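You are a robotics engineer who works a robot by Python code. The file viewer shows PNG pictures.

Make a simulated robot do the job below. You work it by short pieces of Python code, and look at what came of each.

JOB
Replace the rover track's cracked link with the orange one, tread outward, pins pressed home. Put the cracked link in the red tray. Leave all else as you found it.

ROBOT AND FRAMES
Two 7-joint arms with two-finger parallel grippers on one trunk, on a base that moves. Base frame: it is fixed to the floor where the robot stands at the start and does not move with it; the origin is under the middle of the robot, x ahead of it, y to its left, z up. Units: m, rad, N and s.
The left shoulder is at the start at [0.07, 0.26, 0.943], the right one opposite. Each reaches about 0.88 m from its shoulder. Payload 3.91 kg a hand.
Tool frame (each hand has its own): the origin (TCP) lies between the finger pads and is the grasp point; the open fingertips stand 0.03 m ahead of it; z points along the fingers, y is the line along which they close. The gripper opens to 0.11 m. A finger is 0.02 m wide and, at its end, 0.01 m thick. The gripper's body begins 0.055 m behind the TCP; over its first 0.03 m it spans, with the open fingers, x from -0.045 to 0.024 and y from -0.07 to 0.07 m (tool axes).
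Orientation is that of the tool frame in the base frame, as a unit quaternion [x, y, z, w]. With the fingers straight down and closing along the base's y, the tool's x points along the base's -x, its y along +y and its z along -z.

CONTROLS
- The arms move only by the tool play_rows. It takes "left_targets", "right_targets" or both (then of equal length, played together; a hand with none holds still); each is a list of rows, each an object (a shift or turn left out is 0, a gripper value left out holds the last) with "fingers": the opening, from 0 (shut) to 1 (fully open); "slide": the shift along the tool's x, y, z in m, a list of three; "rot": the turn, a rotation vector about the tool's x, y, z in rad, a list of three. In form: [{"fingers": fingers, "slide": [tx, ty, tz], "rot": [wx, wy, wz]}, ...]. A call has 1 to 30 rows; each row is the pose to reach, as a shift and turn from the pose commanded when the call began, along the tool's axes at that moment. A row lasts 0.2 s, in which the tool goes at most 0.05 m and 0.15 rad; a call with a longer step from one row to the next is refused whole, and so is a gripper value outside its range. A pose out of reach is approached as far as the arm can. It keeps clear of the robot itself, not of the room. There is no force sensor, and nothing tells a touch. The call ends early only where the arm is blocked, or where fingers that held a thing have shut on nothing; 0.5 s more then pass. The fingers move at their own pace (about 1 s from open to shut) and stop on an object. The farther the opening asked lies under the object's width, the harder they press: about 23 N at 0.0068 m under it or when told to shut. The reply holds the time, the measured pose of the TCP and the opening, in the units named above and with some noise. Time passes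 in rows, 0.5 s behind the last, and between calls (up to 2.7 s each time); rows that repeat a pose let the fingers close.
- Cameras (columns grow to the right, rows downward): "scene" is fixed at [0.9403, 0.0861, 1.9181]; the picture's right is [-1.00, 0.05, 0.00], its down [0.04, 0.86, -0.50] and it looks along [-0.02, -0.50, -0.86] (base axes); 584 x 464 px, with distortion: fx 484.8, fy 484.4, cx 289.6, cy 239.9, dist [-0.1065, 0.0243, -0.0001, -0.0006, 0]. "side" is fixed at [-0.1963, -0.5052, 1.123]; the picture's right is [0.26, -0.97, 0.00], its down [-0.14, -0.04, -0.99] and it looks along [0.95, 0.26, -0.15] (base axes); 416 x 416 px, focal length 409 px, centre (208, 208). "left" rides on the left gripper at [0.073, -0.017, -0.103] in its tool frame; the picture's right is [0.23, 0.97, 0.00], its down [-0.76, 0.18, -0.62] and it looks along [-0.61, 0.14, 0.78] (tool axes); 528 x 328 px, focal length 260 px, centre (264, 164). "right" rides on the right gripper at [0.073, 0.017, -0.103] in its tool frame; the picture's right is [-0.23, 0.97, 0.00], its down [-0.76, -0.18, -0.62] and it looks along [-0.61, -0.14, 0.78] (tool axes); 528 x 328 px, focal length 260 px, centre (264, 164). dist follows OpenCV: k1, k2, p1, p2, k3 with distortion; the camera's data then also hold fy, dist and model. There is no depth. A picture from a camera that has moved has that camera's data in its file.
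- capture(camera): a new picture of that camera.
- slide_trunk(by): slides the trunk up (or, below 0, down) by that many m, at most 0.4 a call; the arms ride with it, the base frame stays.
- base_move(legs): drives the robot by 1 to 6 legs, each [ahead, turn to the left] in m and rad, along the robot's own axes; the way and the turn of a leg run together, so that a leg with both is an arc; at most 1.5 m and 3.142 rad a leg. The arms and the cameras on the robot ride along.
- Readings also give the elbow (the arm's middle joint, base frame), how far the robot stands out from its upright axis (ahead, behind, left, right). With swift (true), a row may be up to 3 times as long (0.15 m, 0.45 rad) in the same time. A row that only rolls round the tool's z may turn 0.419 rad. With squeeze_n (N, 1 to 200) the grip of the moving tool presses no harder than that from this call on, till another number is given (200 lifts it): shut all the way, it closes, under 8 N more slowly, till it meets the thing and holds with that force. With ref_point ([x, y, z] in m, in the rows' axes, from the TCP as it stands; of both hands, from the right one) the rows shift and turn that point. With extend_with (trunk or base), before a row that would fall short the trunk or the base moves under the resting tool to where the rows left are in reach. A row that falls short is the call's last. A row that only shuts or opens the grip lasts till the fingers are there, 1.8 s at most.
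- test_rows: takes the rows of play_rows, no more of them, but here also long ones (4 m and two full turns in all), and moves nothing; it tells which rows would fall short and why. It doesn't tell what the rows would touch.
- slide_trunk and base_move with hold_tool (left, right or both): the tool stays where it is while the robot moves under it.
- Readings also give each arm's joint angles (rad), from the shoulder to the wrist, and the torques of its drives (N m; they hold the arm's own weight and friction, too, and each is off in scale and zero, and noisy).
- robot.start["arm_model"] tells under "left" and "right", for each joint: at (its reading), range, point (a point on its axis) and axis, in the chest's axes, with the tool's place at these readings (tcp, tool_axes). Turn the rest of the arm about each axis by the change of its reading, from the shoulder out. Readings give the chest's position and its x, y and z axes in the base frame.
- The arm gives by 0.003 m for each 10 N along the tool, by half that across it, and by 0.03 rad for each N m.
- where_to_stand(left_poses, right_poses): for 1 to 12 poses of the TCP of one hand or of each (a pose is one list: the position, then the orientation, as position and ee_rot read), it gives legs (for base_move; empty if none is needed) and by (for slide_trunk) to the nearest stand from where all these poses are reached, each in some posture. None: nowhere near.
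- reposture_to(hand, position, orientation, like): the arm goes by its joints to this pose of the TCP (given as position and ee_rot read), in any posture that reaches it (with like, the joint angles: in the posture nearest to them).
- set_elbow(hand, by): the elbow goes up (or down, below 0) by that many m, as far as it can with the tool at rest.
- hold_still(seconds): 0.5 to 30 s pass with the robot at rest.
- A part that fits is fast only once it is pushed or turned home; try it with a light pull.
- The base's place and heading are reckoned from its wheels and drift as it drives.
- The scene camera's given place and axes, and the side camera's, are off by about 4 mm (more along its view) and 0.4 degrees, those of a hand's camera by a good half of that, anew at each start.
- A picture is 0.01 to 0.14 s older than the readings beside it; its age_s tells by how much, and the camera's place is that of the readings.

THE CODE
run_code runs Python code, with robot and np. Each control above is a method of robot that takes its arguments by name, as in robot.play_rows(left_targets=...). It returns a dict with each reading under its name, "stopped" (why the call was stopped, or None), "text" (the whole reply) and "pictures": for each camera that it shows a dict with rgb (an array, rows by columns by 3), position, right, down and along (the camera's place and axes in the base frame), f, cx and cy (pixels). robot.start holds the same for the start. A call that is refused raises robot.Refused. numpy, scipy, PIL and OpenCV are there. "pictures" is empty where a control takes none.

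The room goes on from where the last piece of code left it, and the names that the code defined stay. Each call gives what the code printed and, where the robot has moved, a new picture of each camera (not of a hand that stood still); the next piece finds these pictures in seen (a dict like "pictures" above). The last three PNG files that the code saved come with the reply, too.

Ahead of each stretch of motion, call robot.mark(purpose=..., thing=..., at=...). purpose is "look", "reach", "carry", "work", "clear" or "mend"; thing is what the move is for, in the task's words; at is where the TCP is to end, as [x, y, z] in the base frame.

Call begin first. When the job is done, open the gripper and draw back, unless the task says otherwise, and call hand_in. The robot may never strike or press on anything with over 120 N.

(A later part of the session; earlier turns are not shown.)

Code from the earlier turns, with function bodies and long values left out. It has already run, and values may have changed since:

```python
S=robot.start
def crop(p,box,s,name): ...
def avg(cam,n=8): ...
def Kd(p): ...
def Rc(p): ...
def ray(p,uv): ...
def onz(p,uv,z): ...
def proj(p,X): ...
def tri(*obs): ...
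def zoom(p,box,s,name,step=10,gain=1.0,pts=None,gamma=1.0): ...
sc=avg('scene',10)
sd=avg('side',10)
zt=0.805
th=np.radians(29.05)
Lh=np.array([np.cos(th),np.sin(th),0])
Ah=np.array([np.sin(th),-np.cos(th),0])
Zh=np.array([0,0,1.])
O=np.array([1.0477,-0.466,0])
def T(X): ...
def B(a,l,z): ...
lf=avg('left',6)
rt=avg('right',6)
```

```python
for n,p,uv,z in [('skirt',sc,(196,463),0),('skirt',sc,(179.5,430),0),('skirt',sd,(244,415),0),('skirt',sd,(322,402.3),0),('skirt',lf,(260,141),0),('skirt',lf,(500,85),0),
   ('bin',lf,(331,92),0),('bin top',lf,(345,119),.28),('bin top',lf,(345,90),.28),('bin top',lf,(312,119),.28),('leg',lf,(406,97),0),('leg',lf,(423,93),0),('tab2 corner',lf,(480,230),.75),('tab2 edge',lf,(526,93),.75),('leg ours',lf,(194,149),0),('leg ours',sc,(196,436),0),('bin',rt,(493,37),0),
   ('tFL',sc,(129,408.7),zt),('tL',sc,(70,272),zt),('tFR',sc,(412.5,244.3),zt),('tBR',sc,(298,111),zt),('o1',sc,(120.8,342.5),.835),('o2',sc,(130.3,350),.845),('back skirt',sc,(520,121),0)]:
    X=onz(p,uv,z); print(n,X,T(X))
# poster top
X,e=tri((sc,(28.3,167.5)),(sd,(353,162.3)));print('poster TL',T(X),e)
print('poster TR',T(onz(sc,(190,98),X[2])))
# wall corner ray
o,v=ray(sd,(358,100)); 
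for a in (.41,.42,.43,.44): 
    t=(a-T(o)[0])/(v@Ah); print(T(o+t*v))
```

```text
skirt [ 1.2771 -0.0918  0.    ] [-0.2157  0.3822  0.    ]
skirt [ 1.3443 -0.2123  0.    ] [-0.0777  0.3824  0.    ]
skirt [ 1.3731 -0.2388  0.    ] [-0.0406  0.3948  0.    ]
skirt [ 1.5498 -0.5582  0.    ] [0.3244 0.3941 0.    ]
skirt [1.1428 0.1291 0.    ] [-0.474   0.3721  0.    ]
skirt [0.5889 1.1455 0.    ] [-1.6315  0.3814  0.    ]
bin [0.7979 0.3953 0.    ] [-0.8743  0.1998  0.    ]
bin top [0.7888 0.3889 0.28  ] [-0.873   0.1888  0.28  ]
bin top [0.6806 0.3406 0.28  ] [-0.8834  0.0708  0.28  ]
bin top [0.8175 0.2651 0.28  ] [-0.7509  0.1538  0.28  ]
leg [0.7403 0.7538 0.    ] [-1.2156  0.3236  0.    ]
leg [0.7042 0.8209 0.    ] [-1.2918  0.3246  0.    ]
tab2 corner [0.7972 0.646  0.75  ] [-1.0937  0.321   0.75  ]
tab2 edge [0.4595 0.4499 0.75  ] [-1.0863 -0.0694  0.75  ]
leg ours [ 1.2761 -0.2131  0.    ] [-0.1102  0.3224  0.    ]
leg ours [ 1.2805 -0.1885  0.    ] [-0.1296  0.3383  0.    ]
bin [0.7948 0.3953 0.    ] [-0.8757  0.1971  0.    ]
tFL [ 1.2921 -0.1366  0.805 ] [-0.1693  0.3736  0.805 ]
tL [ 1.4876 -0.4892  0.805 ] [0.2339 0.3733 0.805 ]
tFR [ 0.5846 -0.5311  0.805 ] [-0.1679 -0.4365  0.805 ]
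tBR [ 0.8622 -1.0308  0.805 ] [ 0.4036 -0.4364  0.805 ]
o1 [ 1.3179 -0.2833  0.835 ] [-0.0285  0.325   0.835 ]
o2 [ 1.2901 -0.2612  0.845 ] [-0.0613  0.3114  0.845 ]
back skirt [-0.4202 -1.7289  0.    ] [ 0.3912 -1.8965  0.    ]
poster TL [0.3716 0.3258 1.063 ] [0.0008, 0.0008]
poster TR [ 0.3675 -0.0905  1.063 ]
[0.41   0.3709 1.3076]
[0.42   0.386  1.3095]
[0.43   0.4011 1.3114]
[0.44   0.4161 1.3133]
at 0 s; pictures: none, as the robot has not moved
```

```python
from scipy.spatial.transform import Rotation as Rot, Slerp
X,e=tri((sc,(396,129)),(rt,(130,117)));print('chair back',X,T(X),e)
AM=S['arm_model']
def fk(h,q):
    m=AM[h]; R=np.eye(3); t=np.zeros(3); P=[];Ax=[]
    for i in range(7):
        p=np.array(m['point'][i]);a=np.array(m['axis'][i]);a=a/np.linalg.norm(a)
        P.append(R@p+t);Ax.append(R@a)
        Ri=Rot.from_rotvec(a*(q[i]-m['at'][i])).as_matrix()
        t=t+R@(p-Ri@p);R=R@Ri
    return R@np.array(m['tcp'])+t, R@np.array(m['tool_axes']).T, np.array(P),np.array(Ax)
def jac(h,q):
    p,R,P,Ax=fk(h,q); return np.vstack([np.cross(Ax,p-P).T,Ax.T])
def ikstep(h,q,p,R,n=30,k=0.02):
    lo,hi=np.array(AM[h]['range']).T; q=np.array(q,float)
    for it in range(n):
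        pc,Rc_,P,Ax=fk(h,q); e=np.r_[p-pc,0.3*Rot.from_matrix(R@Rc_.T).as_rotvec()]
        J=np.vstack([np.cross(Ax,pc-P).T,0.3*Ax.T]); Ji=J.T@np.linalg.inv(J@J.T+1e-4*np.eye(6))
        g=np.clip(lo+.4-q,0,None)-np.clip(q-hi+.4,0,None)
        q=np.clip(q+Ji@e+(np.eye(7)-Ji@J)@g*k*(it<n-5),lo+.02,hi-.02)
    return q,np.linalg.norm(e)
R0=np.diag([-1.,1,-1])
def Rz(d): return Rot.from_euler('z',d,degrees=True).as_matrix()
def sim(h,stand,dz,keys):
    q=np.array(AM[h]['at']); p0=np.array(AM[h]['tcp']); y0=0
    for n,(a,l,z),y in keys:
        p1=np.array([a-stand[0],l-stand[1],z-0.943-dz]); mx=-9;em=0
        for s in np.linspace(0,1,15)[1:]:
            q,e=ikstep(h,q,p0+(p1-p0)*s,Rz(y0+(y-y0)*s)@R0,n=15); P=fk(h,q)[2]; mx=max(mx,P[:5,1].max()+stand[1]);em=max(em,e)
        print(h,n,np.round(q,2),'err %.4f'%em,'elbow',np.round(P[3]+[stand[0],stand[1],.943+dz],2),'maxL %.2f'%mx); p0=p1;y0=y
for stand,dz in [((-.43,-.17),.15),((-.43,-.17),.28)]:
    print(stand,dz)
    sim('left',stand,dz,[('gap',(0,0,.86),90),('out',(-.04,0,.93),90),('tray up',(.245,-.225,.93),90),('tray',(.245,-.225,.86),90),('or up',(-.045,.318,.93),202),('or',(-.045,.318,.855),202),('gap',(0,0,.86),90)])
    sim('right',stand,dz,[('pin',(0,-.018,.885),90),('block',(.08,-.26,.89),90),('pinL',(0,.018,.885),90),('wait',(-.1,-.35,.96),90)])
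```

```text
chair back [ 0.5497 -0.769   0.7831] [ 0.0231 -0.5825  0.7831] [0.1468, 0.1468]
(-0.43, -0.17) 0.15
left gap [ 2.18  0.27 -2.36  2.19 -0.77  0.17 -1.4 ] err 0.0000 elbow [-0.04  0.17  1.29] maxL 0.17
left out [ 2.31  0.36 -2.18  2.34 -0.89  0.3  -1.28] err 0.0000 elbow [-0.08  0.2   1.32] maxL 0.20
left tray up [ 1.88 -0.38 -2.55  0.43 -0.35  1.38 -1.4 ] err 0.1412 elbow [-0.02 -0.07  1.17] maxL 0.18
left tray [ 1.74 -0.38 -2.55  0.39 -0.38  1.29 -1.43] err 0.1473 elbow [-0.02 -0.07  1.13] maxL 0.09
left or up [ 2.55  1.19 -2.47  2.1  -1.45  0.3  -0.42] err 0.0147 elbow [-0.25  0.43  1.21] maxL 0.43
left or [ 2.28  1.25 -2.38  2.09 -1.36  0.12 -0.42] err 0.0004 elbow [-0.24  0.44  1.17] maxL 0.44
left gap [ 2.01  0.39 -2.09  2.18 -1.06  0.15 -1.42] err 0.0000 elbow [-0.03  0.21  1.23] maxL 0.44
right pin [-1.13  2.55  1.39  1.99 -1.16  0.16  2.24] err 0.4207 elbow [-0.06 -0.62  1.23] maxL -0.36
right block [-1.13  2.55  1.24  1.85 -1.23  0.26  1.6 ] err 0.4020 elbow [-0.06 -0.62  1.22] maxL -0.36
right pinL [-1.13  2.55  1.4   1.97 -1.15  0.15  2.29] err 0.4606 elbow [-0.06 -0.62  1.23] maxL -0.36
right wait [-1.03  2.55  1.52  2.49 -1.28  0.43  2.1 ] err 0.4292 elbow [-0.08 -0.62  1.26] maxL -0.36
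(-0.43, -0.17) 0.28
left gap [ 1.85  0.22 -2.45  2.05 -0.73 -0.09 -1.48] err 0.0000 elbow [0.01 0.15 1.3 ] maxL 0.15
left out [ 1.93  0.32 -2.23  2.28 -0.95 -0.06 -1.32] err 0.0000 elbow [-0.01  0.19  1.33] maxL 0.19
left tray up [ 1.61 -0.38 -2.55  0.29 -0.24  1.28 -1.33] err 0.1799 elbow [-0.01 -0.07  1.21] maxL 0.17
left tray [ 1.52 -0.38 -2.55  0.41  0.08  1.13 -1.05] err 0.2199 elbow [-0.02 -0.07  1.18] maxL 0.09
left or up [ 1.87  1.3  -2.05  2.05 -1.36 -0.02 -0.46] err 0.0733 elbow [-0.23  0.45  1.25] maxL 0.45
left or [ 1.73  1.24 -2.2   1.96 -1.11 -0.12 -0.52] err 0.0000 elbow [-0.21  0.44  1.23] maxL 0.45
left gap [ 1.66  0.38 -2.11  2.03 -1.08 -0.14 -1.54] err 0.0000 elbow [0.   0.2  1.24] maxL 0.43
right pin [-1.13  2.55  1.19  2.06 -1.02 -0.12  2.28] err 0.4807 elbow [-0.06 -0.62  1.35] maxL -0.36
right block [-1.13  2.55  0.98  1.87 -0.94  0.05  1.63] err 0.4620 elbow [-0.06 -0.62  1.35] maxL -0.36
right pinL [-1.13  2.55  1.21  2.04 -1.02 -0.13  2.33] err 0.5193 elbow [-0.06 -0.62  1.35] maxL -0.36
right wait [-1.13  2.55  1.09  2.49 -1.1  -0.09  2.07] err 0.4883 elbow [-0.06 -0.62  1.35] maxL -0.36
at 0 s; pictures: none, as the robot has not moved
```

```python
from scipy.optimize import least_squares
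def ik(h,p,R,q0,w=0.01,mar=0.03,qref=None,wl=0.02):
    lo,hi=np.array(AM[h]['range']).T; q0=np.clip(q0,lo+mar+1e-3,hi-mar-1e-3); qref=q0 if qref is None else qref
    def f(q):
        pc,Rc_,P,Ax=fk(h,q)
        return np.r_[(pc-p)*10,3*Rot.from_matrix(Rc_@R.T).as_rotvec(),w*(q-qref)*10,10*wl*(np.clip(q-lo-.35,None,0)+np.clip(q-hi+.35,0,None))]
    def J(q):
        j=jac(h,q); return np.vstack([10*j[:3],3*j[3:],w*10*np.eye(7),10*wl*np.diag(((q<lo+.35)|(q>hi-.35))*1.)])
    r=least_squares(f,q0,J,bounds=(lo+mar,hi-mar),max_nfev=40)
    return r.x,np.linalg.norm(r.fun[:6])/10,min((r.x-lo).min(),(hi-r.x).min())
def Ry(d): return Rot.from_euler('y',d,degrees=True).as_matrix()
def sim(h,stand,dz,keys,q):
    hd=stand[2]
    for n,(a,l,z),y,lean in keys:
        p1=Rz(-hd)@np.array([a-stand[0],l-stand[1],z-0.943-dz])
        for _ in range(2): q,e,m=ik(h,p1,Rz(y-hd)@R0@Ry(lean),np.array(q,float))
        P=fk(h,q)[2]@Rz(hd).T+[stand[0],stand[1],.943+dz]
        print(h,'%8s'%n,np.round(q,2),'err %.4f mar %.2f'%(e,m),'elbow',np.round(P[3],2),'j5',np.round(P[4],2))
for stand,dz in [((-.43,-.17,0),.25),((-.43,-.17,0),.35),((-.45,-.12,0),.3),((-.43,-.12,-12),.3)]:
    print(stand,dz)
    sim('left',stand,dz,[('gap',(0,0,.86),90,0),('out',(-.04,0,.93),90,0),('tray up',(.245,-.225,.92),90,0),('tray',(.245,-.225,.86),90,0),('or up',(-.045,.318,.93),202,0),('or',(-.045,.318,.855),202,0),('gap',(0,0,.86),90,0)],[.5,.3,-.5,1.5,0,-1.4,-1])
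    sim('right',stand,dz,[('pin',(0,-.018,.885),90,0),('pinup',(0,-.018,.95),90,0),('block',(.08,-.26,.89),90,0),('pinL',(0,.018,.885),90,0),('wait',(-.1,-.35,.96),90,0)],[.5,.3,.5,1.5,0,-1.4,1])
```

```text
(-0.43, -0.17, 0) 0.25
left      gap [ 0.11 -0.03 -0.25  2.09  0.   -1.98  1.82] err 0.0960 mar 0.03 elbow [-0.29  0.07  0.82] j5 [-0.09  0.02  0.93]
left      out [ 0.99  0.58 -1.94  2.48  1.44 -1.98  2.11] err 0.1285 mar 0.03 elbow [-0.09  0.27  1.  ] j5 [-0.16  0.05  0.98]
left  tray up [ 1.   -0.37 -0.35  0.89  0.25 -1.89  1.84] err 0.0432 mar 0.03 elbow [-0.05 -0.06  1.03] j5 [ 0.15 -0.17  1.08]
left     tray [ 1.21 -0.37 -0.18  0.29 -0.61 -1.48  2.59] err 0.0184 mar 0.03 elbow [-0.02 -0.05  1.1 ] j5 [ 0.19 -0.14  1.06]
left    or up [ 1.25  0.5  -0.22  0.06  1.44 -1.98  1.58] err 0.1984 mar 0.03 elbow [-0.03  0.26  1.12] j5 [0.16 0.38 1.04]
left       or [ 1.15  0.46  0.15  0.06  1.44 -1.66  1.59] err 0.1797 mar 0.03 elbow [-0.04  0.26  1.08] j5 [0.15 0.36 0.98]
left      gap [ 1.16 -0.34 -0.28  0.06  1.44 -1.75  0.51] err 0.1951 mar 0.03 elbow [-0.02 -0.04  1.08] j5 [ 0.17 -0.12  0.98]
right      pin [ 0.11 -0.37 -0.4   1.8   1.44 -1.54  2.97] err 0.3415 mar 0.03 elbow [-0.29 -0.28  0.85] j5 [-0.09 -0.21  0.93]
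right    pinup [ 0.06 -0.37 -0.48  1.96  1.44 -1.46  2.97] err 0.3688 mar 0.03 elbow [-0.31 -0.28  0.85] j5 [-0.12 -0.2   0.95]
right    block [ 1.61 -0.37  2.36  0.59  1.44  0.71  2.97] err 0.1194 mar 0.03 elbow [ 0.   -0.31  1.19] j5 [ 0.23 -0.3   1.12]
right     pinL [ 1.3  -0.37  2.54  0.06  1.31  0.68  2.97] err 0.2352 mar 0.03 elbow [-0.02 -0.31  1.07] j5 [ 0.19 -0.22  1.03]
right     wait [ 2.25 -0.37  2.54  2.48  0.85  0.02  1.37] err 0.0841 mar 0.03 elbow [-0.06 -0.31  1.4 ] j5 [-0.07 -0.46  1.22]
(-0.43, -0.17, 0) 0.35
left      gap [ 0.11 -0.02 -0.26  1.92  0.02 -1.98  1.81] err 0.0256 mar 0.03 elbow [-0.29  0.08  0.92] j5 [-0.07  0.02  1.  ]
left      out [-0.01  0.   -0.28  2.17  0.   -1.98  1.85] err 0.0787 mar 0.03 elbow [-0.33  0.08  0.91] j5 [-0.13  0.03  1.02]
left  tray up [ 1.14 -0.37 -0.23  0.31 -0.48 -1.42  2.48] err 0.0222 mar 0.03 elbow [-0.03 -0.05  1.17] j5 [ 0.18 -0.15  1.12]
left     tray [ 1.05 -0.37 -0.28  0.29 -0.32 -1.31  2.34] err 0.0332 mar 0.03 elbow [-0.04 -0.06  1.15] j5 [ 0.16 -0.15  1.07]
left    or up [ 0.13  0.1   0.61  1.98  0.02 -1.98  2.89] err 0.0724 mar 0.03 elbow [-0.29  0.15  0.92] j5 [-0.11  0.27  1.02]
left       or [ 0.12  0.11  0.59  1.86  0.06 -1.98  2.87] err 0.0192 mar 0.03 elbow [-0.29  0.15  0.92] j5 [-0.1   0.27  1.  ]
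left      gap [ 0.11 -0.03 -0.24  1.92 -0.01 -1.98  1.82] err 0.0256 mar 0.03 elbow [-0.29  0.07  0.92] j5 [-0.07  0.02  1.  ]
right      pin [ 0.17 -0.37 -0.31  1.59  1.44 -1.6   2.97] err 0.3073 mar 0.03 elbow [-0.27 -0.28  0.95] j5 [-0.05 -0.21  0.99]
right    pinup [ 0.14 -0.37 -0.37  1.72  1.44 -1.57  2.97] err 0.3282 mar 0.03 elbow [-0.28 -0.28  0.95] j5 [-0.07 -0.21  1.02]
right    block [ 1.37 -0.37  2.14  0.45  1.32  0.51  2.97] err 0.1046 mar 0.03 elbow [-0.01 -0.32  1.2 ] j5 [ 0.21 -0.29  1.12]
right     pinL [ 1.14 -0.37  2.54  0.06  1.16  0.71  2.97] err 0.2035 mar 0.03 elbow [-0.04 -0.31  1.12] j5 [ 0.16 -0.22  1.04]
right     wait [ 1.89 -0.37  2.54  2.48  0.94 -0.37  1.29] err 0.0753 mar 0.03 elbow [-0.01 -0.31  1.38] j5 [-0.08 -0.46  1.21]
(-0.45, -0.12, 0) 0.3
left      gap [ 0.2  -0.07 -0.35  1.89  0.01 -1.98  1.92] err 0.0551 mar 0.03 elbow [-0.28  0.1   0.88] j5 [-0.07  0.03  0.97]
left      out [ 0.1  -0.04 -0.39  2.13  0.   -1.98  1.96] err 0.1103 mar 0.03 elbow [-0.31  0.11  0.87] j5 [-0.13  0.04  0.99]
left  tray up [ 1.22 -0.37 -0.22  0.3  -0.74 -1.39  2.73] err 0.0620 mar 0.03 elbow [-0.04 -0.    1.15] j5 [ 0.17 -0.09  1.12]
left     tray [ 1.11 -0.37 -0.3   0.34 -0.59 -1.33  2.62] err 0.0659 mar 0.03 elbow [-0.05 -0.01  1.12] j5 [ 0.15 -0.1   1.07]
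left    or up [ 0.11  0.1   0.44  2.09  0.11 -1.98  2.97] err 0.1090 mar 0.03 elbow [-0.31  0.19  0.87] j5 [-0.13  0.28  0.99]
left       or [ 0.1   0.1   0.43  1.97  0.13 -1.98  2.97] err 0.0567 mar 0.03 elbow [-0.31  0.19  0.87] j5 [-0.12  0.28  0.96]
left      gap [ 0.2  -0.07 -0.35  1.89 -0.   -1.98  1.92] err 0.0551 mar 0.03 elbow [-0.28  0.1   0.88] j5 [-0.07  0.03  0.97]
right      pin [ 0.26 -0.37 -0.23  1.56  1.44 -1.6   2.97] err 0.2948 mar 0.03 elbow [-0.26 -0.24  0.91] j5 [-0.04 -0.17  0.96]
right    pinup [ 0.25 -0.37 -0.28  1.68  1.44 -1.58  2.97] err 0.3220 mar 0.03 elbow [-0.26 -0.23  0.91] j5 [-0.05 -0.17  0.99]
right    block [ 1.49 -0.37  2.01  0.68  1.44  0.35  2.83] err 0.0999 mar 0.03 elbow [-0.02 -0.27  1.2 ] j5 [ 0.2  -0.3   1.13]
right     pinL [ 1.24 -0.37  2.54  0.06  1.22  0.78  2.97] err 0.1833 mar 0.03 elbow [-0.05 -0.26  1.1 ] j5 [ 0.16 -0.17  1.04]
right     wait [ 2.1  -0.37  2.54  2.48  0.8  -0.18  1.35] err 0.0407 mar 0.03 elbow [-0.06 -0.26  1.4 ] j5 [-0.09 -0.41  1.22]
(-0.43, -0.12, -12) 0.3
left      gap [ 1.51  0.52 -1.98  2.14 -1.22 -0.28 -1.36] err 0.0001 mar 0.24 elbow [0.06 0.21 1.21] j5 [ 0.02 -0.    1.12]
left      out [ 1.77  0.45 -2.09  2.4  -1.14 -0.18 -1.07] err 0.0004 mar 0.12 elbow [0.06 0.18 1.3 ] j5 [-0.03 -0.01  1.2 ]
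left  tray up [ 1.59 -0.32 -2.54  0.47 -0.98  0.83 -1.87] err 0.0095 mar 0.03 elbow [ 0.01 -0.09  1.22] j5 [ 0.18 -0.23  1.16]
left     tray [ 1.46 -0.32 -2.54  0.4  -0.93  0.75 -1.88] err 0.0175 mar 0.03 elbow [ 0.01 -0.09  1.18] j5 [ 0.18 -0.23  1.11]
left    or up [ 1.87  1.58 -2.07  2.26 -1.42 -0.13 -0.31] err 0.0007 mar 0.05 elbow [-0.2   0.49  1.24] j5 [-0.04  0.32  1.2 ]
left       or [ 1.67  1.5  -2.21  2.14 -1.1  -0.27 -0.41] err 0.0000 mar 0.35 elbow [-0.18  0.48  1.23] j5 [-0.03  0.33  1.12]
left      gap [ 1.58  0.49 -2.09  2.14 -1.12 -0.27 -1.34] err 0.0000 mar 0.35 elbow [0.06 0.2  1.23] j5 [ 0.02 -0.    1.12]
right      pin [ 0.01 -0.37 -0.57  1.8   1.44 -1.48  2.97] err 0.3065 mar 0.03 elbow [-0.35 -0.25  0.9 ] j5 [-0.14 -0.18  0.97]
right    pinup [-0.04 -0.37 -0.64  1.95  1.44 -1.39  2.97] err 0.3310 mar 0.03 elbow [-0.37 -0.24  0.9 ] j5 [-0.17 -0.17  0.99]
right    block [ 1.4  -0.37  2.43  0.19  1.36  0.87  2.97] err 0.0860 mar 0.03 elbow [-0.05 -0.35  1.16] j5 [ 0.18 -0.32  1.11]
right     pinL [ 1.22 -0.37  2.54  0.06  1.37  0.65  2.97] err 0.2486 mar 0.03 elbow [-0.07 -0.34  1.1 ] j5 [ 0.15 -0.29  1.04]
right     wait [ 2.08 -0.37  2.54  2.46  0.93 -0.18  1.13] err 0.0975 mar 0.03 elbow [-0.07 -0.34  1.4 ] j5 [-0.13 -0.48  1.22]
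at 0 s; pictures: none, as the robot has not moved
```

```python
def bfk(h,Q):
    m=AM[h]; N=len(Q); R=np.tile(np.eye(3),(N,1,1)); t=np.zeros((N,3)); P=[];Ax=[]
    for i in range(7):
        p=np.array(m['point'][i]);a=np.array(m['axis'][i]);a=a/np.linalg.norm(a)
        P.append(R@p+t);Ax.append(R@a)
        K=np.array([[0,-a[2],a[1]],[a[2],0,-a[0]],[-a[1],a[0],0]]); d=(Q[:,i]-m['at'][i])[:,None,None]
        Ri=np.eye(3)+np.sin(d)*K+(1-np.cos(d))*(K@K)
        t=t+np.einsum('nij,nj->ni',R,p-Ri@p);R=R@Ri
    return R@np.array(m['tcp'])+t,R@np.array(m['tool_axes']).T,np.stack(P,1),np.stack(Ax,1)
rng=np.random.default_rng(0)
def gik(h,p,R,N=600,Q=None):
    lo,hi=np.array(AM[h]['range']).T
    if Q is None: Q=rng.uniform(lo,hi,(N,7))
    for it in range(40):
        pc,Rc_,P,Ax=bfk(h,Q); e=np.c_[p-pc,.3*Rot.from_matrix(R@Rc_.transpose(0,2,1)).as_rotvec()]
        J=np.concatenate([np.cross(Ax,pc[:,None]-P),.3*Ax],2).transpose(0,2,1)
        dq=(J.transpose(0,2,1)@np.linalg.solve(J@J.transpose(0,2,1)+(1e-2 if it<15 else 1e-4)*np.eye(6),e[...,None]))[...,0]
        Q=Q+np.clip(dq,-.5,.5); Q[:,[2,6]]=(Q[:,[2,6]]+np.pi)%(2*np.pi)-np.pi; Q=np.clip(Q,lo-[0,0,1,0,0,0,1],hi+[0,0,1,0,0,0,1])
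    mar=np.minimum(Q-lo,hi-Q).min(1); ok=(np.linalg.norm(e,axis=1)<1e-3)&(mar>0)
    return Q[ok],mar[ok],P[ok]
def show(h,stand,dz,keys):
    hd=stand[2]
    for n,(a,l,z),y,lean in keys:
        p1=Rz(-hd)@np.array([a-stand[0],l-stand[1],z-0.943-dz])
        Q,m,P=gik(h,p1,Rz(y-hd)@R0@Ry(lean)); P=P@Rz(hd).T+[stand[0],stand[1],.943+dz]
        ok=P[:,3,1]<.31; Q,m,P=Q[ok],m[ok],P[ok]
        cls=(Q[:,1]>1.57)*10+np.digitize(Q[:,2],[-1.2,1.2])
        if not len(Q): print(h,n,'none')
        for c in np.unique(cls):
            i=np.where(cls==c)[0]; i=i[np.argmax(m[i])]
            print(h,'%7s'%n,c,np.round(Q[i],2),'mar %.2f'%m[i],'elb',np.round(P[i,3],2),'j5',np.round(P[i,4],2))
for stand,dz in [((-.43,-.17,0),.2),((-.52,-.1,0),.2),((-.52,-.1,0),.4)]:
    print(stand,dz)
    show('left',stand,dz,[('gap',(0,0,.86),90,0),('tray',(.245,-.225,.9),90,0),('or',(-.045,.318,.88),202,0),('or22',(-.045,.318,.88),22,0)])
    show('right',stand,dz,[('pin',(0,0,.9),90,0),('block',(.08,-.26,.89),90,0),('tray',(.245,-.225,.9),90,0),('or',(-.045,.318,.88),202,0)])
```

```text
(-0.43, -0.17, 0) 0.2
left     gap 0 [ 1.86  0.39 -2.08  2.14 -1.1   0.02 -1.45] mar 0.37 elb [-0.01  0.21  1.23] j5 [-0.    0.    1.13]
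left tray none
left      or 2 [ 1.96  0.01  2.05  2.1   0.97  0.11 -0.1 ] mar 0.42 elb [-0.01  0.12  1.27] j5 [-0.05  0.31  1.15]
left      or 11 [-0.68  2.55 -0.3   2.12 -0.23  0.17 -0.28] mar 0.02 elb [-0.14  0.31  1.36] j5 [-0.06  0.31  1.15]
left    or22 2 [2.29 0.29 2.51 2.12 0.3  0.17 2.95] mar 0.05 elb [-0.08  0.22  1.36] j5 [-0.06  0.31  1.15]
left    or22 11 [-0.68  2.55 -0.31  2.12 -0.22  0.17  2.86] mar 0.01 elb [-0.14  0.31  1.36] j5 [-0.06  0.31  1.15]
right pin none
right   block 0 [ 1.96  0.13 -2.17  1.76 -0.97  0.29  1.6 ] mar 0.39 elb [-0.   -0.45  1.27] j5 [ 0.06 -0.26  1.15]
right    tray 0 [ 1.73 -0.29 -2.46  0.5  -1.16  0.88  0.92] mar 0.10 elb [-0.   -0.3   1.17] j5 [ 0.2  -0.19  1.14]
right    tray 1 [ 1.37 -0.22  0.09  0.24 -1.26 -1.71 -0.11] mar 0.18 elb [ 0.01 -0.35  1.1 ] j5 [ 0.24 -0.3   1.08]
right    tray 2 [ 1.72 -0.34  2.56  0.47  1.19  0.89  2.91] mar 0.01 elb [ 0.   -0.32  1.17] j5 [ 0.23 -0.28  1.14]
right or none
(-0.52, -0.1, 0) 0.2
left     gap 0 [ 1.87  0.16 -2.14  1.7  -1.02  0.22 -1.62] mar 0.43 elb [-0.08  0.19  1.24] j5 [-0.02 -0.    1.13]
left tray none
left      or 2 [ 2.02 -0.13  2.27  1.92  0.84  0.22  0.24] mar 0.27 elb [-0.1   0.14  1.29] j5 [-0.06  0.32  1.15]
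left    or22 2 [ 1.85 -0.23  1.99  1.9   1.15  0.15 -2.83] mar 0.17 elb [-0.09  0.1   1.24] j5 [-0.06  0.32  1.15]
right     pin 0 [ 1.75 -0.32 -1.83  1.07 -1.38  0.3   1.4 ] mar 0.08 elb [-0.1  -0.21  1.2 ] j5 [-0.02  0.    1.16]
right   block 0 [ 1.89  0.2  -2.21  1.41 -1.05  0.4   1.21] mar 0.36 elb [-0.09 -0.41  1.24] j5 [ 0.05 -0.25  1.15]
right tray none
right or none
(-0.52, -0.1, 0) 0.4
left     gap 0 [ 1.38  0.12 -2.1   1.32 -0.99 -0.06 -1.9 ] mar 0.47 elb [-0.08  0.18  1.26] j5 [0.   0.   1.13]
left     gap 1 [ 0.36 -0.13 -0.32  1.44 -0.01 -1.82  1.92] mar 0.19 elb [-0.29  0.1   1.  ] j5 [-0.07  0.03  1.03]
left tray none
left      or 1 [ 0.31  0.03  0.54  1.65 -0.37 -1.95 -2.93] mar 0.06 elb [-0.31  0.19  0.99] j5 [-0.12  0.31  1.04]
left      or 2 [ 1.51 -0.11  2.27  1.6   0.87 -0.08  0.47] mar 0.29 elb [-0.07  0.14  1.3 ] j5 [-0.04  0.32  1.15]
left    or22 1 [ 0.26  0.11  0.33  1.66  0.06 -1.94 -0.02] mar 0.07 elb [-0.33  0.21  0.99] j5 [-0.11  0.29  1.04]
left    or22 2 [ 1.51 -0.11  2.27  1.6   0.86 -0.08 -2.67] mar 0.29 elb [-0.07  0.14  1.3 ] j5 [-0.04  0.32  1.15]
right     pin 1 [ 0.97 -0.39 -0.71  0.5  -1.34 -1.17  0.46] mar 0.01 elb [-0.15 -0.2   1.17] j5 [ 0.03 -0.06  1.12]
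right   block 0 [ 1.43  0.15 -2.11  1.05 -1.01  0.14  0.98] mar 0.45 elb [-0.08 -0.39  1.27] j5 [ 0.07 -0.25  1.16]
right   block 1 [ 0.71 -0.12  0.18  0.96 -1.24 -1.79 -0.4 ] mar 0.22 elb [-0.18 -0.32  1.08] j5 [ 0.05 -0.33  1.06]
right tray none
right or none
at 0 s; pictures: none, as the robot has not moved
```

```python
def best(h,stand,dz,key):
    n,(a,l,z),y,lean=key; hd=stand[2]
    p1=Rz(-hd)@np.array([a-stand[0],l-stand[1],z-0.943-dz])
    Q0=np.array([1.9,.3,-2.2,1.6,-1,.3,-1 if h=='left' else 1.5])+rng.normal(0,.35,(40,7))
    Q,m,P=gik(h,p1,Rz(y-hd)@R0@Ry(lean),Q=Q0); P=P@Rz(hd).T+[stand[0],stand[1],.943+dz]
    ok=(Q[:,2]<-1.2)&(Q[:,1]<1.4); Q,m,P=Q[ok],m[ok],P[ok]
    if not len(Q): return -1,None,None
    i=np.argmax(m); return m[i],Q[i],P[i]
KL=[('gap',(0,0,.86),90,0),('or',(-.045,.318,.88),202,0)]
KR=[('pin',(0,0.018,.92),90,0),('block',(.08,-.30,.92),90,0),('tray',(.25,-.235,.88),90,0)]
for stand in [(-.5,-.17,20),(-.5,-.13,15),(-.5,-.2,25),(-.54,-.2,25),(-.54,-.24,30),(-.5,-.22,30),(-.52,-.15,20)]:
  for dz in (.15,.28):
    rl=[best('left',stand,dz,k) for k in KL]; rr=[best('right',stand,dz,k) for k in KR]
    print(stand,dz,[round(r[0],2) for r in rl+rr],'Lelb',None if rl[1][2] is None else np.round(rl[1][2][3],2),'Relb',None if rr[1][2] is None else np.round(rr[1][2][3],2))
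zoom(rt,(0,0,300,300),3.5,'a.png',step=20)
```

```text
(-0.5, -0.17, 20) 0.15 [np.float64(0.31), np.float64(0.32), np.float64(0.32), np.float64(0.31), np.float64(0.23)] Lelb [-0.27  0.36  1.22] Relb [-0.02 -0.51  1.26]
(-0.5, -0.17, 20) 0.28 [np.float64(0.29), np.float64(0.4), np.float64(0.31), np.float64(0.36), np.float64(0.33)] Lelb [-0.25  0.37  1.25] Relb [ 0.01 -0.5   1.29]
(-0.5, -0.13, 15) 0.15 [np.float64(0.33), np.float64(0.32), np.float64(0.31), np.float64(0.3), np.float64(0.18)] Lelb [-0.26  0.4   1.22] Relb [-0.05 -0.49  1.26]
(-0.5, -0.13, 15) 0.28 [np.float64(0.28), np.float64(0.4), np.float64(0.3), np.float64(0.37), np.float64(0.2)] Lelb [-0.23  0.41  1.25] Relb [-0.01 -0.49  1.29]
(-0.5, -0.2, 25) 0.15 [np.float64(0.25), np.float64(0.31), np.float64(0.35), np.float64(0.27), np.float64(0.24)] Lelb [-0.28  0.31  1.21] Relb [-0.   -0.52  1.25]
(-0.5, -0.2, 25) 0.28 [np.float64(0.24), np.float64(0.37), np.float64(0.35), np.float64(0.36), np.float64(0.35)] Lelb [-0.27  0.32  1.24] Relb [ 0.03 -0.51  1.29]
(-0.54, -0.2, 25) 0.15 [np.float64(0.15), np.float64(0.27), np.float64(0.34), np.float64(0.28), -1] Lelb [-0.29  0.28  1.19] Relb [-0.04 -0.5   1.25]
(-0.54, -0.2, 25) 0.28 [np.float64(0.12), np.float64(0.36), np.float64(0.34), np.float64(0.36), -1] Lelb [-0.27  0.28  1.22] Relb [-0.   -0.5   1.29]
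(-0.54, -0.24, 30) 0.15 [np.float64(0.06), np.float64(0.03), np.float64(0.34), np.float64(0.27), np.float64(0.14)] Lelb [-0.27  0.19  1.14] Relb [-0.01 -0.51  1.25]
(-0.54, -0.24, 30) 0.28 [np.float64(0.0), -1, np.float64(0.35), np.float64(0.35), np.float64(0.16)] Lelb None Relb [ 0.02 -0.5   1.29]
(-0.5, -0.22, 30) 0.15 [np.float64(0.17), np.float64(0.27), np.float64(0.41), np.float64(0.27), np.float64(0.26)] Lelb [-0.28  0.27  1.2 ] Relb [ 0.02 -0.52  1.25]
(-0.5, -0.22, 30) 0.28 [np.float64(0.13), np.float64(0.37), np.float64(0.4), np.float64(0.33), np.float64(0.37)] Lelb [-0.27  0.27  1.23] Relb [ 0.05 -0.51  1.29]
(-0.52, -0.15, 20) 0.15 [np.float64(0.24), np.float64(0.33), np.float64(0.35), np.float64(0.28), np.float64(0.15)] Lelb [-0.28  0.36  1.22] Relb [-0.04 -0.5   1.25]
(-0.52, -0.15, 20) 0.28 [np.float64(0.2), np.float64(0.4), np.float64(0.36), np.float64(0.35), np.float64(0.16)] Lelb [-0.26  0.37  1.25] Relb [-0.01 -0.49  1.29]
at 0 s; pictures: a.png
```

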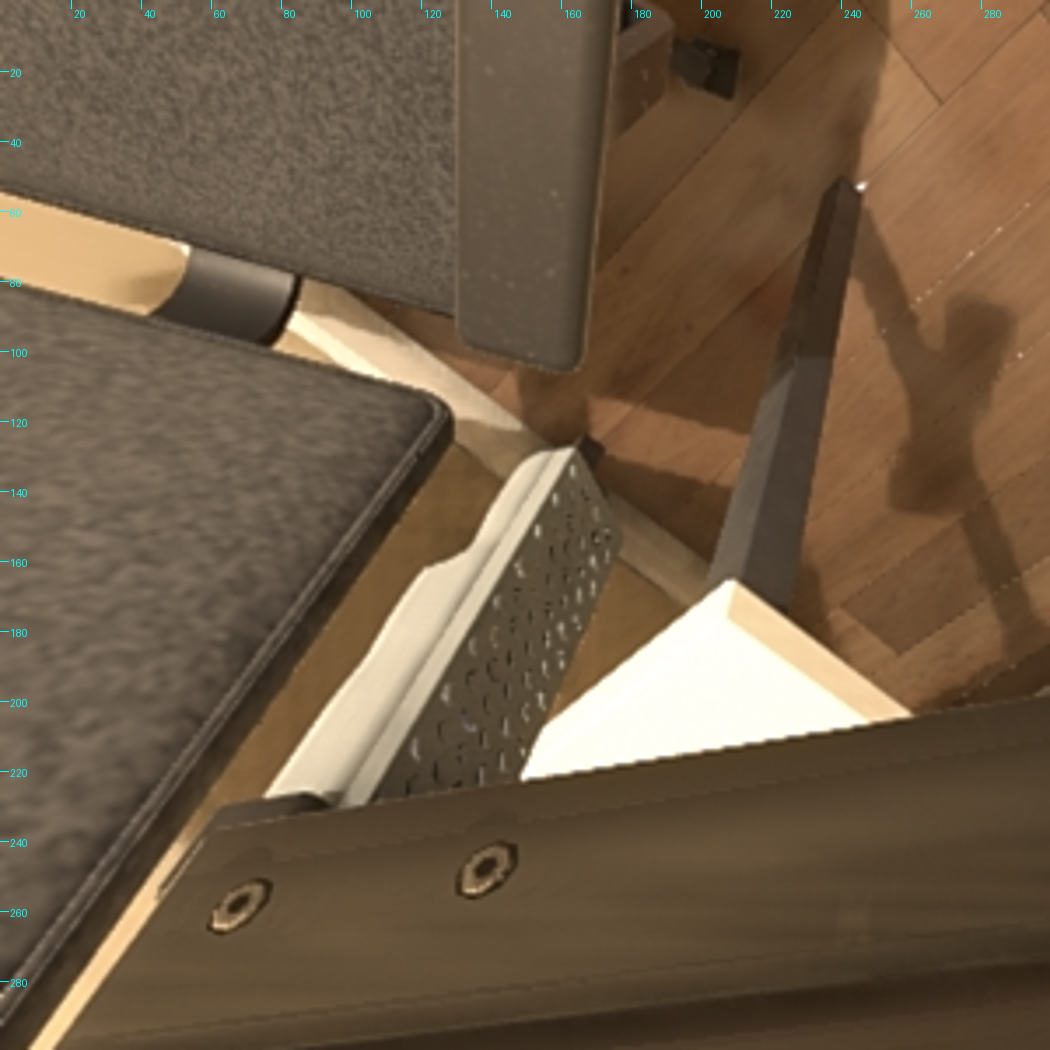

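```python
stand=(-.51,-.22,27); dz=.22
for k in KL: print(k[0],best('left',stand,dz,k)[:2],best('left',stand,dz,k)[2][3])
for k in KR+[('pin0',(0,0.018,.92),45,0),('gap',(-.03,0,.86),90,0)]: print(k[0],best('right',stand,dz,k)[:2])
print('chair back bottom',tri((sc,(397,216)),(rt,(129,117))), 'arm',tri((sc,(421,243)),(rt,(164,104))))
Q,m,P=gik('right',np.array([.5,-.27,1.12-.943-dz]),Rz(30)@R0,N=1500)
ok=(Q[:,2]<-1.2)&(Q[:,1]<1.4);Q,m=Q[ok],m[ok]; qg=Q[np.argmax(m)];print(qg,m.max())
q0=np.array(AM['right']['at'])
for s in np.linspace(0,1,11):
    p,R,P,_=fk('right',q0+(qg-q0)*s); print(round(s,1),p+[0,0,.943+dz],R[:,2],P[3]+[0,0,.943+dz])
```

```text
gap (np.float64(0.21354885475451751), array([ 1.6802, -0.1879, -1.9718,  1.1322, -1.2292,  0.2735, -2.2674])) [-0.1953  0.1222  1.1895]
or (np.float64(0.3358803973093014), array([ 1.7655,  0.2872, -2.2297,  1.0437, -1.1236,  0.4565, -0.8596])) [-0.2771  0.2841  1.2179]
pin (np.float64(0.34369342374665557), array([ 1.8783, -0.0577, -2.0815,  1.3519, -1.1143,  0.4109,  1.8966]))
block (np.float64(0.32201000512463596), array([ 2.0343,  0.7521, -2.2436,  1.9439, -1.1338,  0.1892,  1.5911]))
tray (np.float64(0.28274413989631375), array([ 1.7373,  0.3643, -2.2829,  0.8608, -1.1475,  0.5334,  1.0275]))
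pin0 (np.float64(0.3175098484338421), array([ 1.8625, -0.0514, -2.0504,  1.3432, -1.1486,  0.3926,  2.6644]))
gap (np.float64(0.37491539034038895), array([ 1.7723, -0.0265, -2.0725,  1.4866, -1.0801,  0.2418,  1.9932]))
chair back bottom (array([ 0.5532, -0.7411,  0.5965]), [0.0116, 0.0116]) arm (array([ 0.5147, -0.6079,  0.6689]), [0.0017, 0.0017])
[ 2.4687  0.4991 -2.2817  1.8313 -1.1793  0.6839  2.233 ] 0.2839080565191572
0.0 [ 0.4357 -0.4139  1.1941] [ 0.0003 -0.0005 -1.    ] [ 0.1796 -0.4603  1.4664]
0.1 [ 0.3894 -0.5012  1.1935] [ 0.1297  0.1468 -0.9806] [ 0.0967 -0.5272  1.4315]
0.2 [ 0.355  -0.5473  1.1518] [ 0.2303  0.3224 -0.9182] [ 0.0424 -0.5807  1.3644]
0.3 [ 0.3504 -0.5481  1.0922] [ 0.278   0.5043 -0.8176] [ 0.0282 -0.6178  1.283 ]
0.4 [ 0.3743 -0.5088  1.0406] [ 0.2517  0.6632 -0.7048] [ 0.0556 -0.6366  1.2087]
0.5 [ 0.4113 -0.4421  1.0127] [ 0.151   0.768  -0.6224] [ 0.1157 -0.6369  1.1604]
0.6 [ 0.4445 -0.3659  1.0092] [ 0.0071  0.7921 -0.6103] [ 0.1916 -0.6194  1.1503]
0.7 [ 0.4655 -0.2987  1.0212] [-0.1235  0.7199 -0.683 ] [ 0.2633 -0.5862  1.1813]
0.8 [ 0.4774 -0.2559  1.0408] [-0.1818  0.5509 -0.8146] [ 0.3125 -0.5399  1.2465]
0.9 [ 0.4883 -0.2463  1.0698] [-0.1356  0.3008 -0.944 ] [ 0.3263 -0.4837  1.3317]
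1.0 [ 0.5  -0.27  1.12] [ 0.  0. -1.] [ 0.2999 -0.4204  1.4191]
at 0 s; pictures: none, as the robot has not moved
```

```python
robot.mark(purpose='reach',thing='track pin',at=list(B(0,-.018,.885)))
r=robot.slide_trunk(by=0.22); print(r['text'])
last=r
try:
    r=robot.reposture_to(hand='right',position=[.5,-.27,1.10],orientation=list(Rot.from_matrix(Rz(20)@R0).as_quat()),like=[2.42,.5,-2.28,1.83,-1.17,.63,2.4]); print(r['text']); last=r
except robot.Refused as e: print('refused',e)
```

```text
t: 3.3
left_position: [0.457, -0.0088, 1.287]
left_ee_rot: [0.0, 1.0, 0.0, 0.0]
left_opening: 0.1099
left_joint angles: [2.815, -0.183, -2.431, 1.388, -0.41, 1.374, -2.819]
left_joint torques: [19.46, 10.0, -0.17, -8.58, 0.2, 0.1, 0.05]
left_elbow: [0.2125, 0.1739, 1.504]
right_position: [0.4345, -0.4143, 1.1935]
right_ee_rot: [0.0, 1.0, 0.0, -0.001]
right_opening: 0.11
right_joint angles: [-0.257, 2.552, 0.382, 1.834, -1.182, 0.873, 2.351]
right_joint torques: [13.41, 10.75, 6.01, -5.41, -0.07, 0.1, -0.09]
right_elbow: [0.1776, -0.4585, 1.4643]
trunk travel left (down, up): [-0.673, 0.267]
robot x, y, heading: [-0.0017, 0.0, -0.0]
stands out: [0.505, 0.284, 0.326, 0.542]
chest position: [-0.0006, -0.0014, 1.1636]
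chest axes: [[1.0, 0.0, -0.0003], [0.0, 1.0, 0.0003], [0.0003, -0.0003, 1.0]]
t: 8.8
left_position: [0.4571, -0.0083, 1.2871]
left_ee_rot: [0.0, 1.0, 0.0, 0.0]
left_opening: 0.1099
left_joint angles: [2.815, -0.183, -2.431, 1.388, -0.412, 1.374, -2.82]
left_joint torques: [18.9, 10.52, -0.01, -8.43, 0.16, 0.01, 0.08]
left_elbow: [0.2116, 0.1719, 1.5029]
right_position: [0.5002, -0.2694, 1.0998]
right_ee_rot: [-0.173, 0.985, -0.001, 0.001]
right_opening: 0.11
right_joint angles: [2.395, 0.538, -2.203, 1.854, -1.23, 0.616, 2.421]
right_joint torques: [18.56, -3.75, 7.5, -3.62, -0.07, -0.07, 0.01]
right_elbow: [0.313, -0.4314, 1.3966]
trunk travel left (down, up): [-0.673, 0.267]
robot x, y, heading: [-0.0017, 0.0, -0.0]
stands out: [0.552, 0.284, 0.326, 0.511]
chest position: [-0.0007, 0.0006, 1.1636]
chest axes: [[1.0, 0.0, -0.0001], [0.0, 1.0, 0.0], [0.0001, 0.0, 1.0]]
at 9 s; pictures: scene, right, left, side
```

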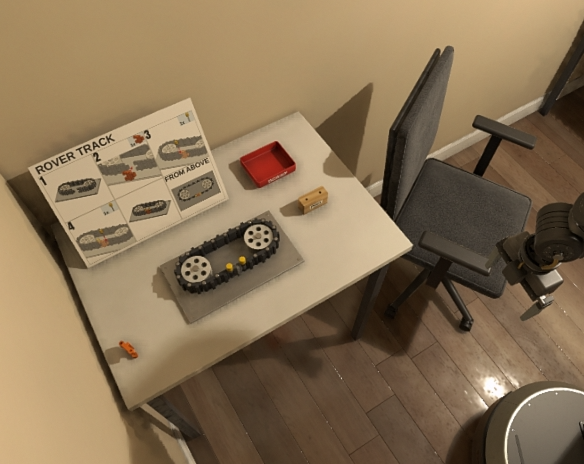

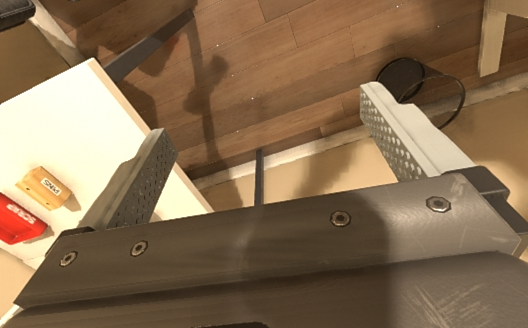

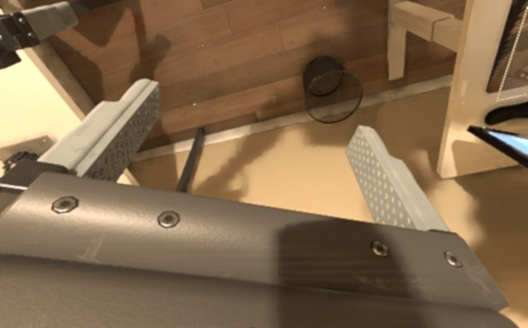

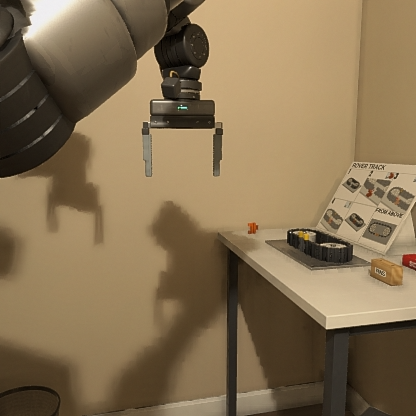

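```python
sd2=avg('side',8); rt2=avg('right',4); lf2=avg('left',4); r2=last
def path(legs):
    x=np.zeros(3)
    for d,t in legs:
        for i in range(100):
            x[2]+=t/200; x[0]+=d/100*np.cos(x[2]); x[1]+=d/100*np.sin(x[2]); x[2]+=t/200
    return x
goal=B(-.51,-.22,0); hd=np.radians(-34)
mk=lambda v:[[.1,v[0]],[v[1],0],[.2,hd-v[0]]]
v=least_squares(lambda v:path(mk(v))[:2]-goal[:2],[-.1,.3]).x; legs=[[float(a),float(b)] for a,b in mk(v)]; print(legs,goal)
robot.mark(purpose='reach',thing='track pin',at=list(B(0,-.018,.885)))
r=robot.base_move(legs=legs); last=r; print(r['text'])
zoom(sd2,(125,10,240,190),6,'a.png',gamma=.7)
```

```text
[[0.1, -0.14706887152704173], [0.3267174079129623, 0.0], [0.2, -0.44634307415103036]] [ 0.6077 -0.127   0.    ]
t: 13.7
left_position: [0.9723, -0.3918, 1.2879]
left_ee_rot: [0.293, 0.956, -0.001, 0.0]
left_opening: 0.1099
left_joint angles: [2.815, -0.183, -2.433, 1.388, -0.41, 1.374, -2.82]
left_joint torques: [18.79, 10.79, 0.19, -7.93, 0.11, -0.14, 0.1]
left_elbow: [0.8715, -0.1047, 1.5068]
right_position: [0.86, -0.6317, 1.0994]
right_ee_rot: [0.122, 0.993, 0.0, 0.0]
right_opening: 0.11
right_joint angles: [2.391, 0.538, -2.199, 1.854, -1.234, 0.614, 2.419]
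right_joint torques: [19.01, -2.85, 7.25, -3.69, 0.03, -0.07, 0.01]
right_elbow: [0.6142, -0.6633, 1.3963]
trunk travel left (down, up): [-0.673, 0.267]
robot x, y, heading: [0.5991, -0.1311, -0.596]
stands out: [0.551, 0.284, 0.327, 0.51]
chest position: [0.5979, -0.127, 1.163]
chest axes: [[0.8273, -0.5617, 0.0006], [0.5617, 0.8273, -0.0005], [-0.0002, 0.0007, 1.0]]
at 14 s; pictures: scene, right, left, side, a.png
```

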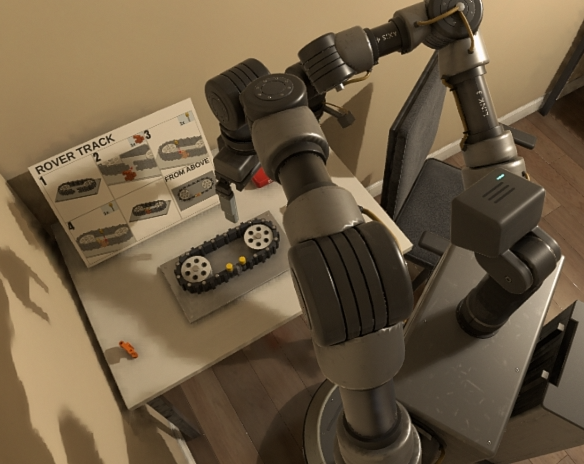

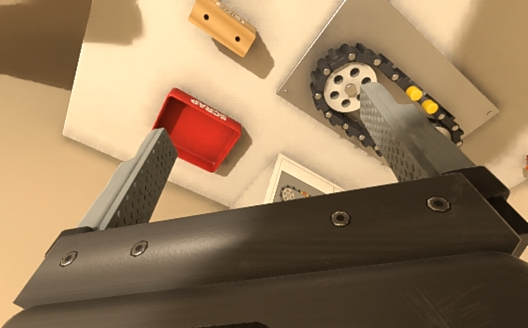

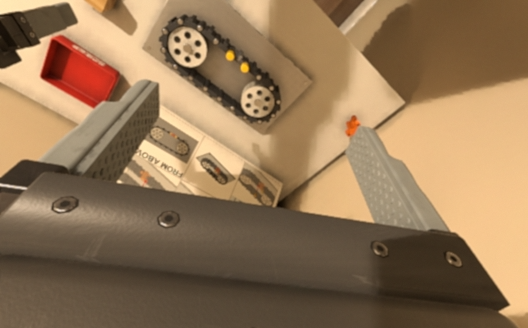

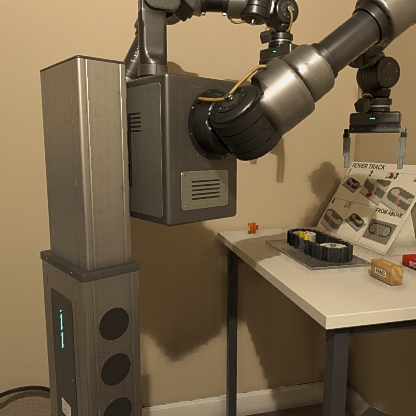

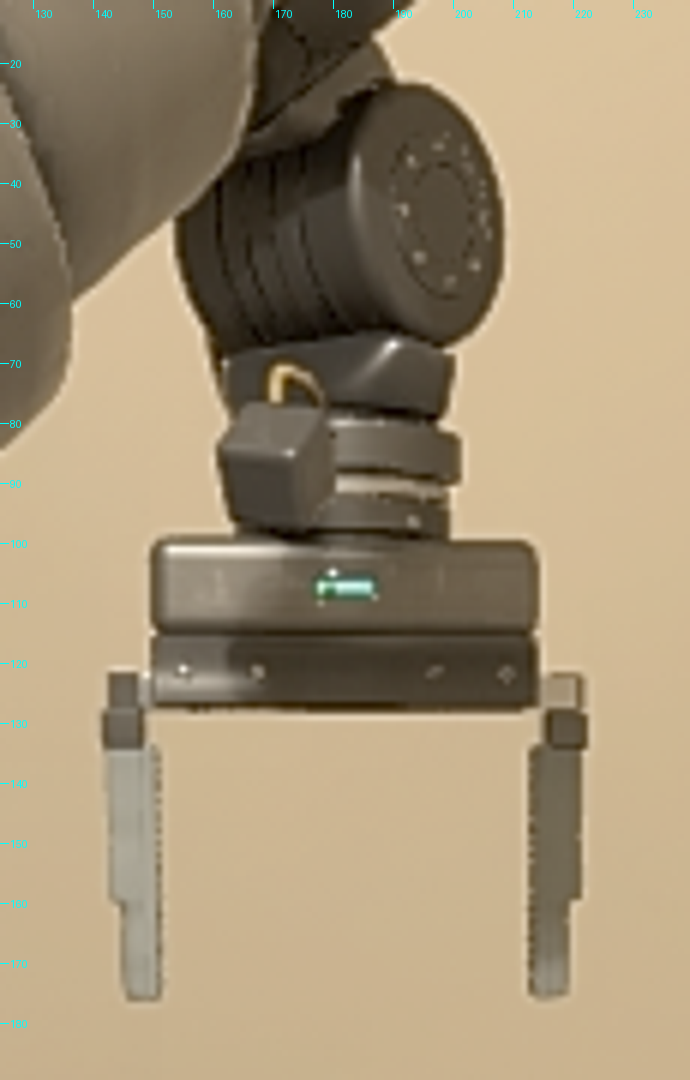

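```python
V={}
V['r0']=avg('right',8); V['l0']=avg('left',8)
c=robot.capture(camera='right'); print(c.keys())
ps=[robot.capture(camera='right')['pictures']['right'] for _ in range(8)]
print(np.std([p['position'] for p in ps],0),np.std([p['along'] for p in ps],0))
pts=[[1.0634,-0.4572,.87],[1.0319,-0.4748,.87],[0.8617,-0.6609,.847],[0.8234,-0.6819,.847],[1.1634,-0.3367,.81],[0.9647,-0.6543,.81],[1.2921,-0.1366,.805],[1.2901,-0.2612,.845],[0.8622,-1.0308,.805]]
zoom(V['r0'],(170,0,528,210),3.6,'a.png',pts=proj(V['r0'],pts),step=20)
zoom(V['l0'],(100,0,430,215),4,'b.png',pts=proj(V['l0'],pts),step=20)
```

```text
dict_keys(['stopped', 'text', 'taken', 'pictures'])
[0. 0. 0.] [0. 0. 0.]
at 14 s; pictures: a.png, b.png
```

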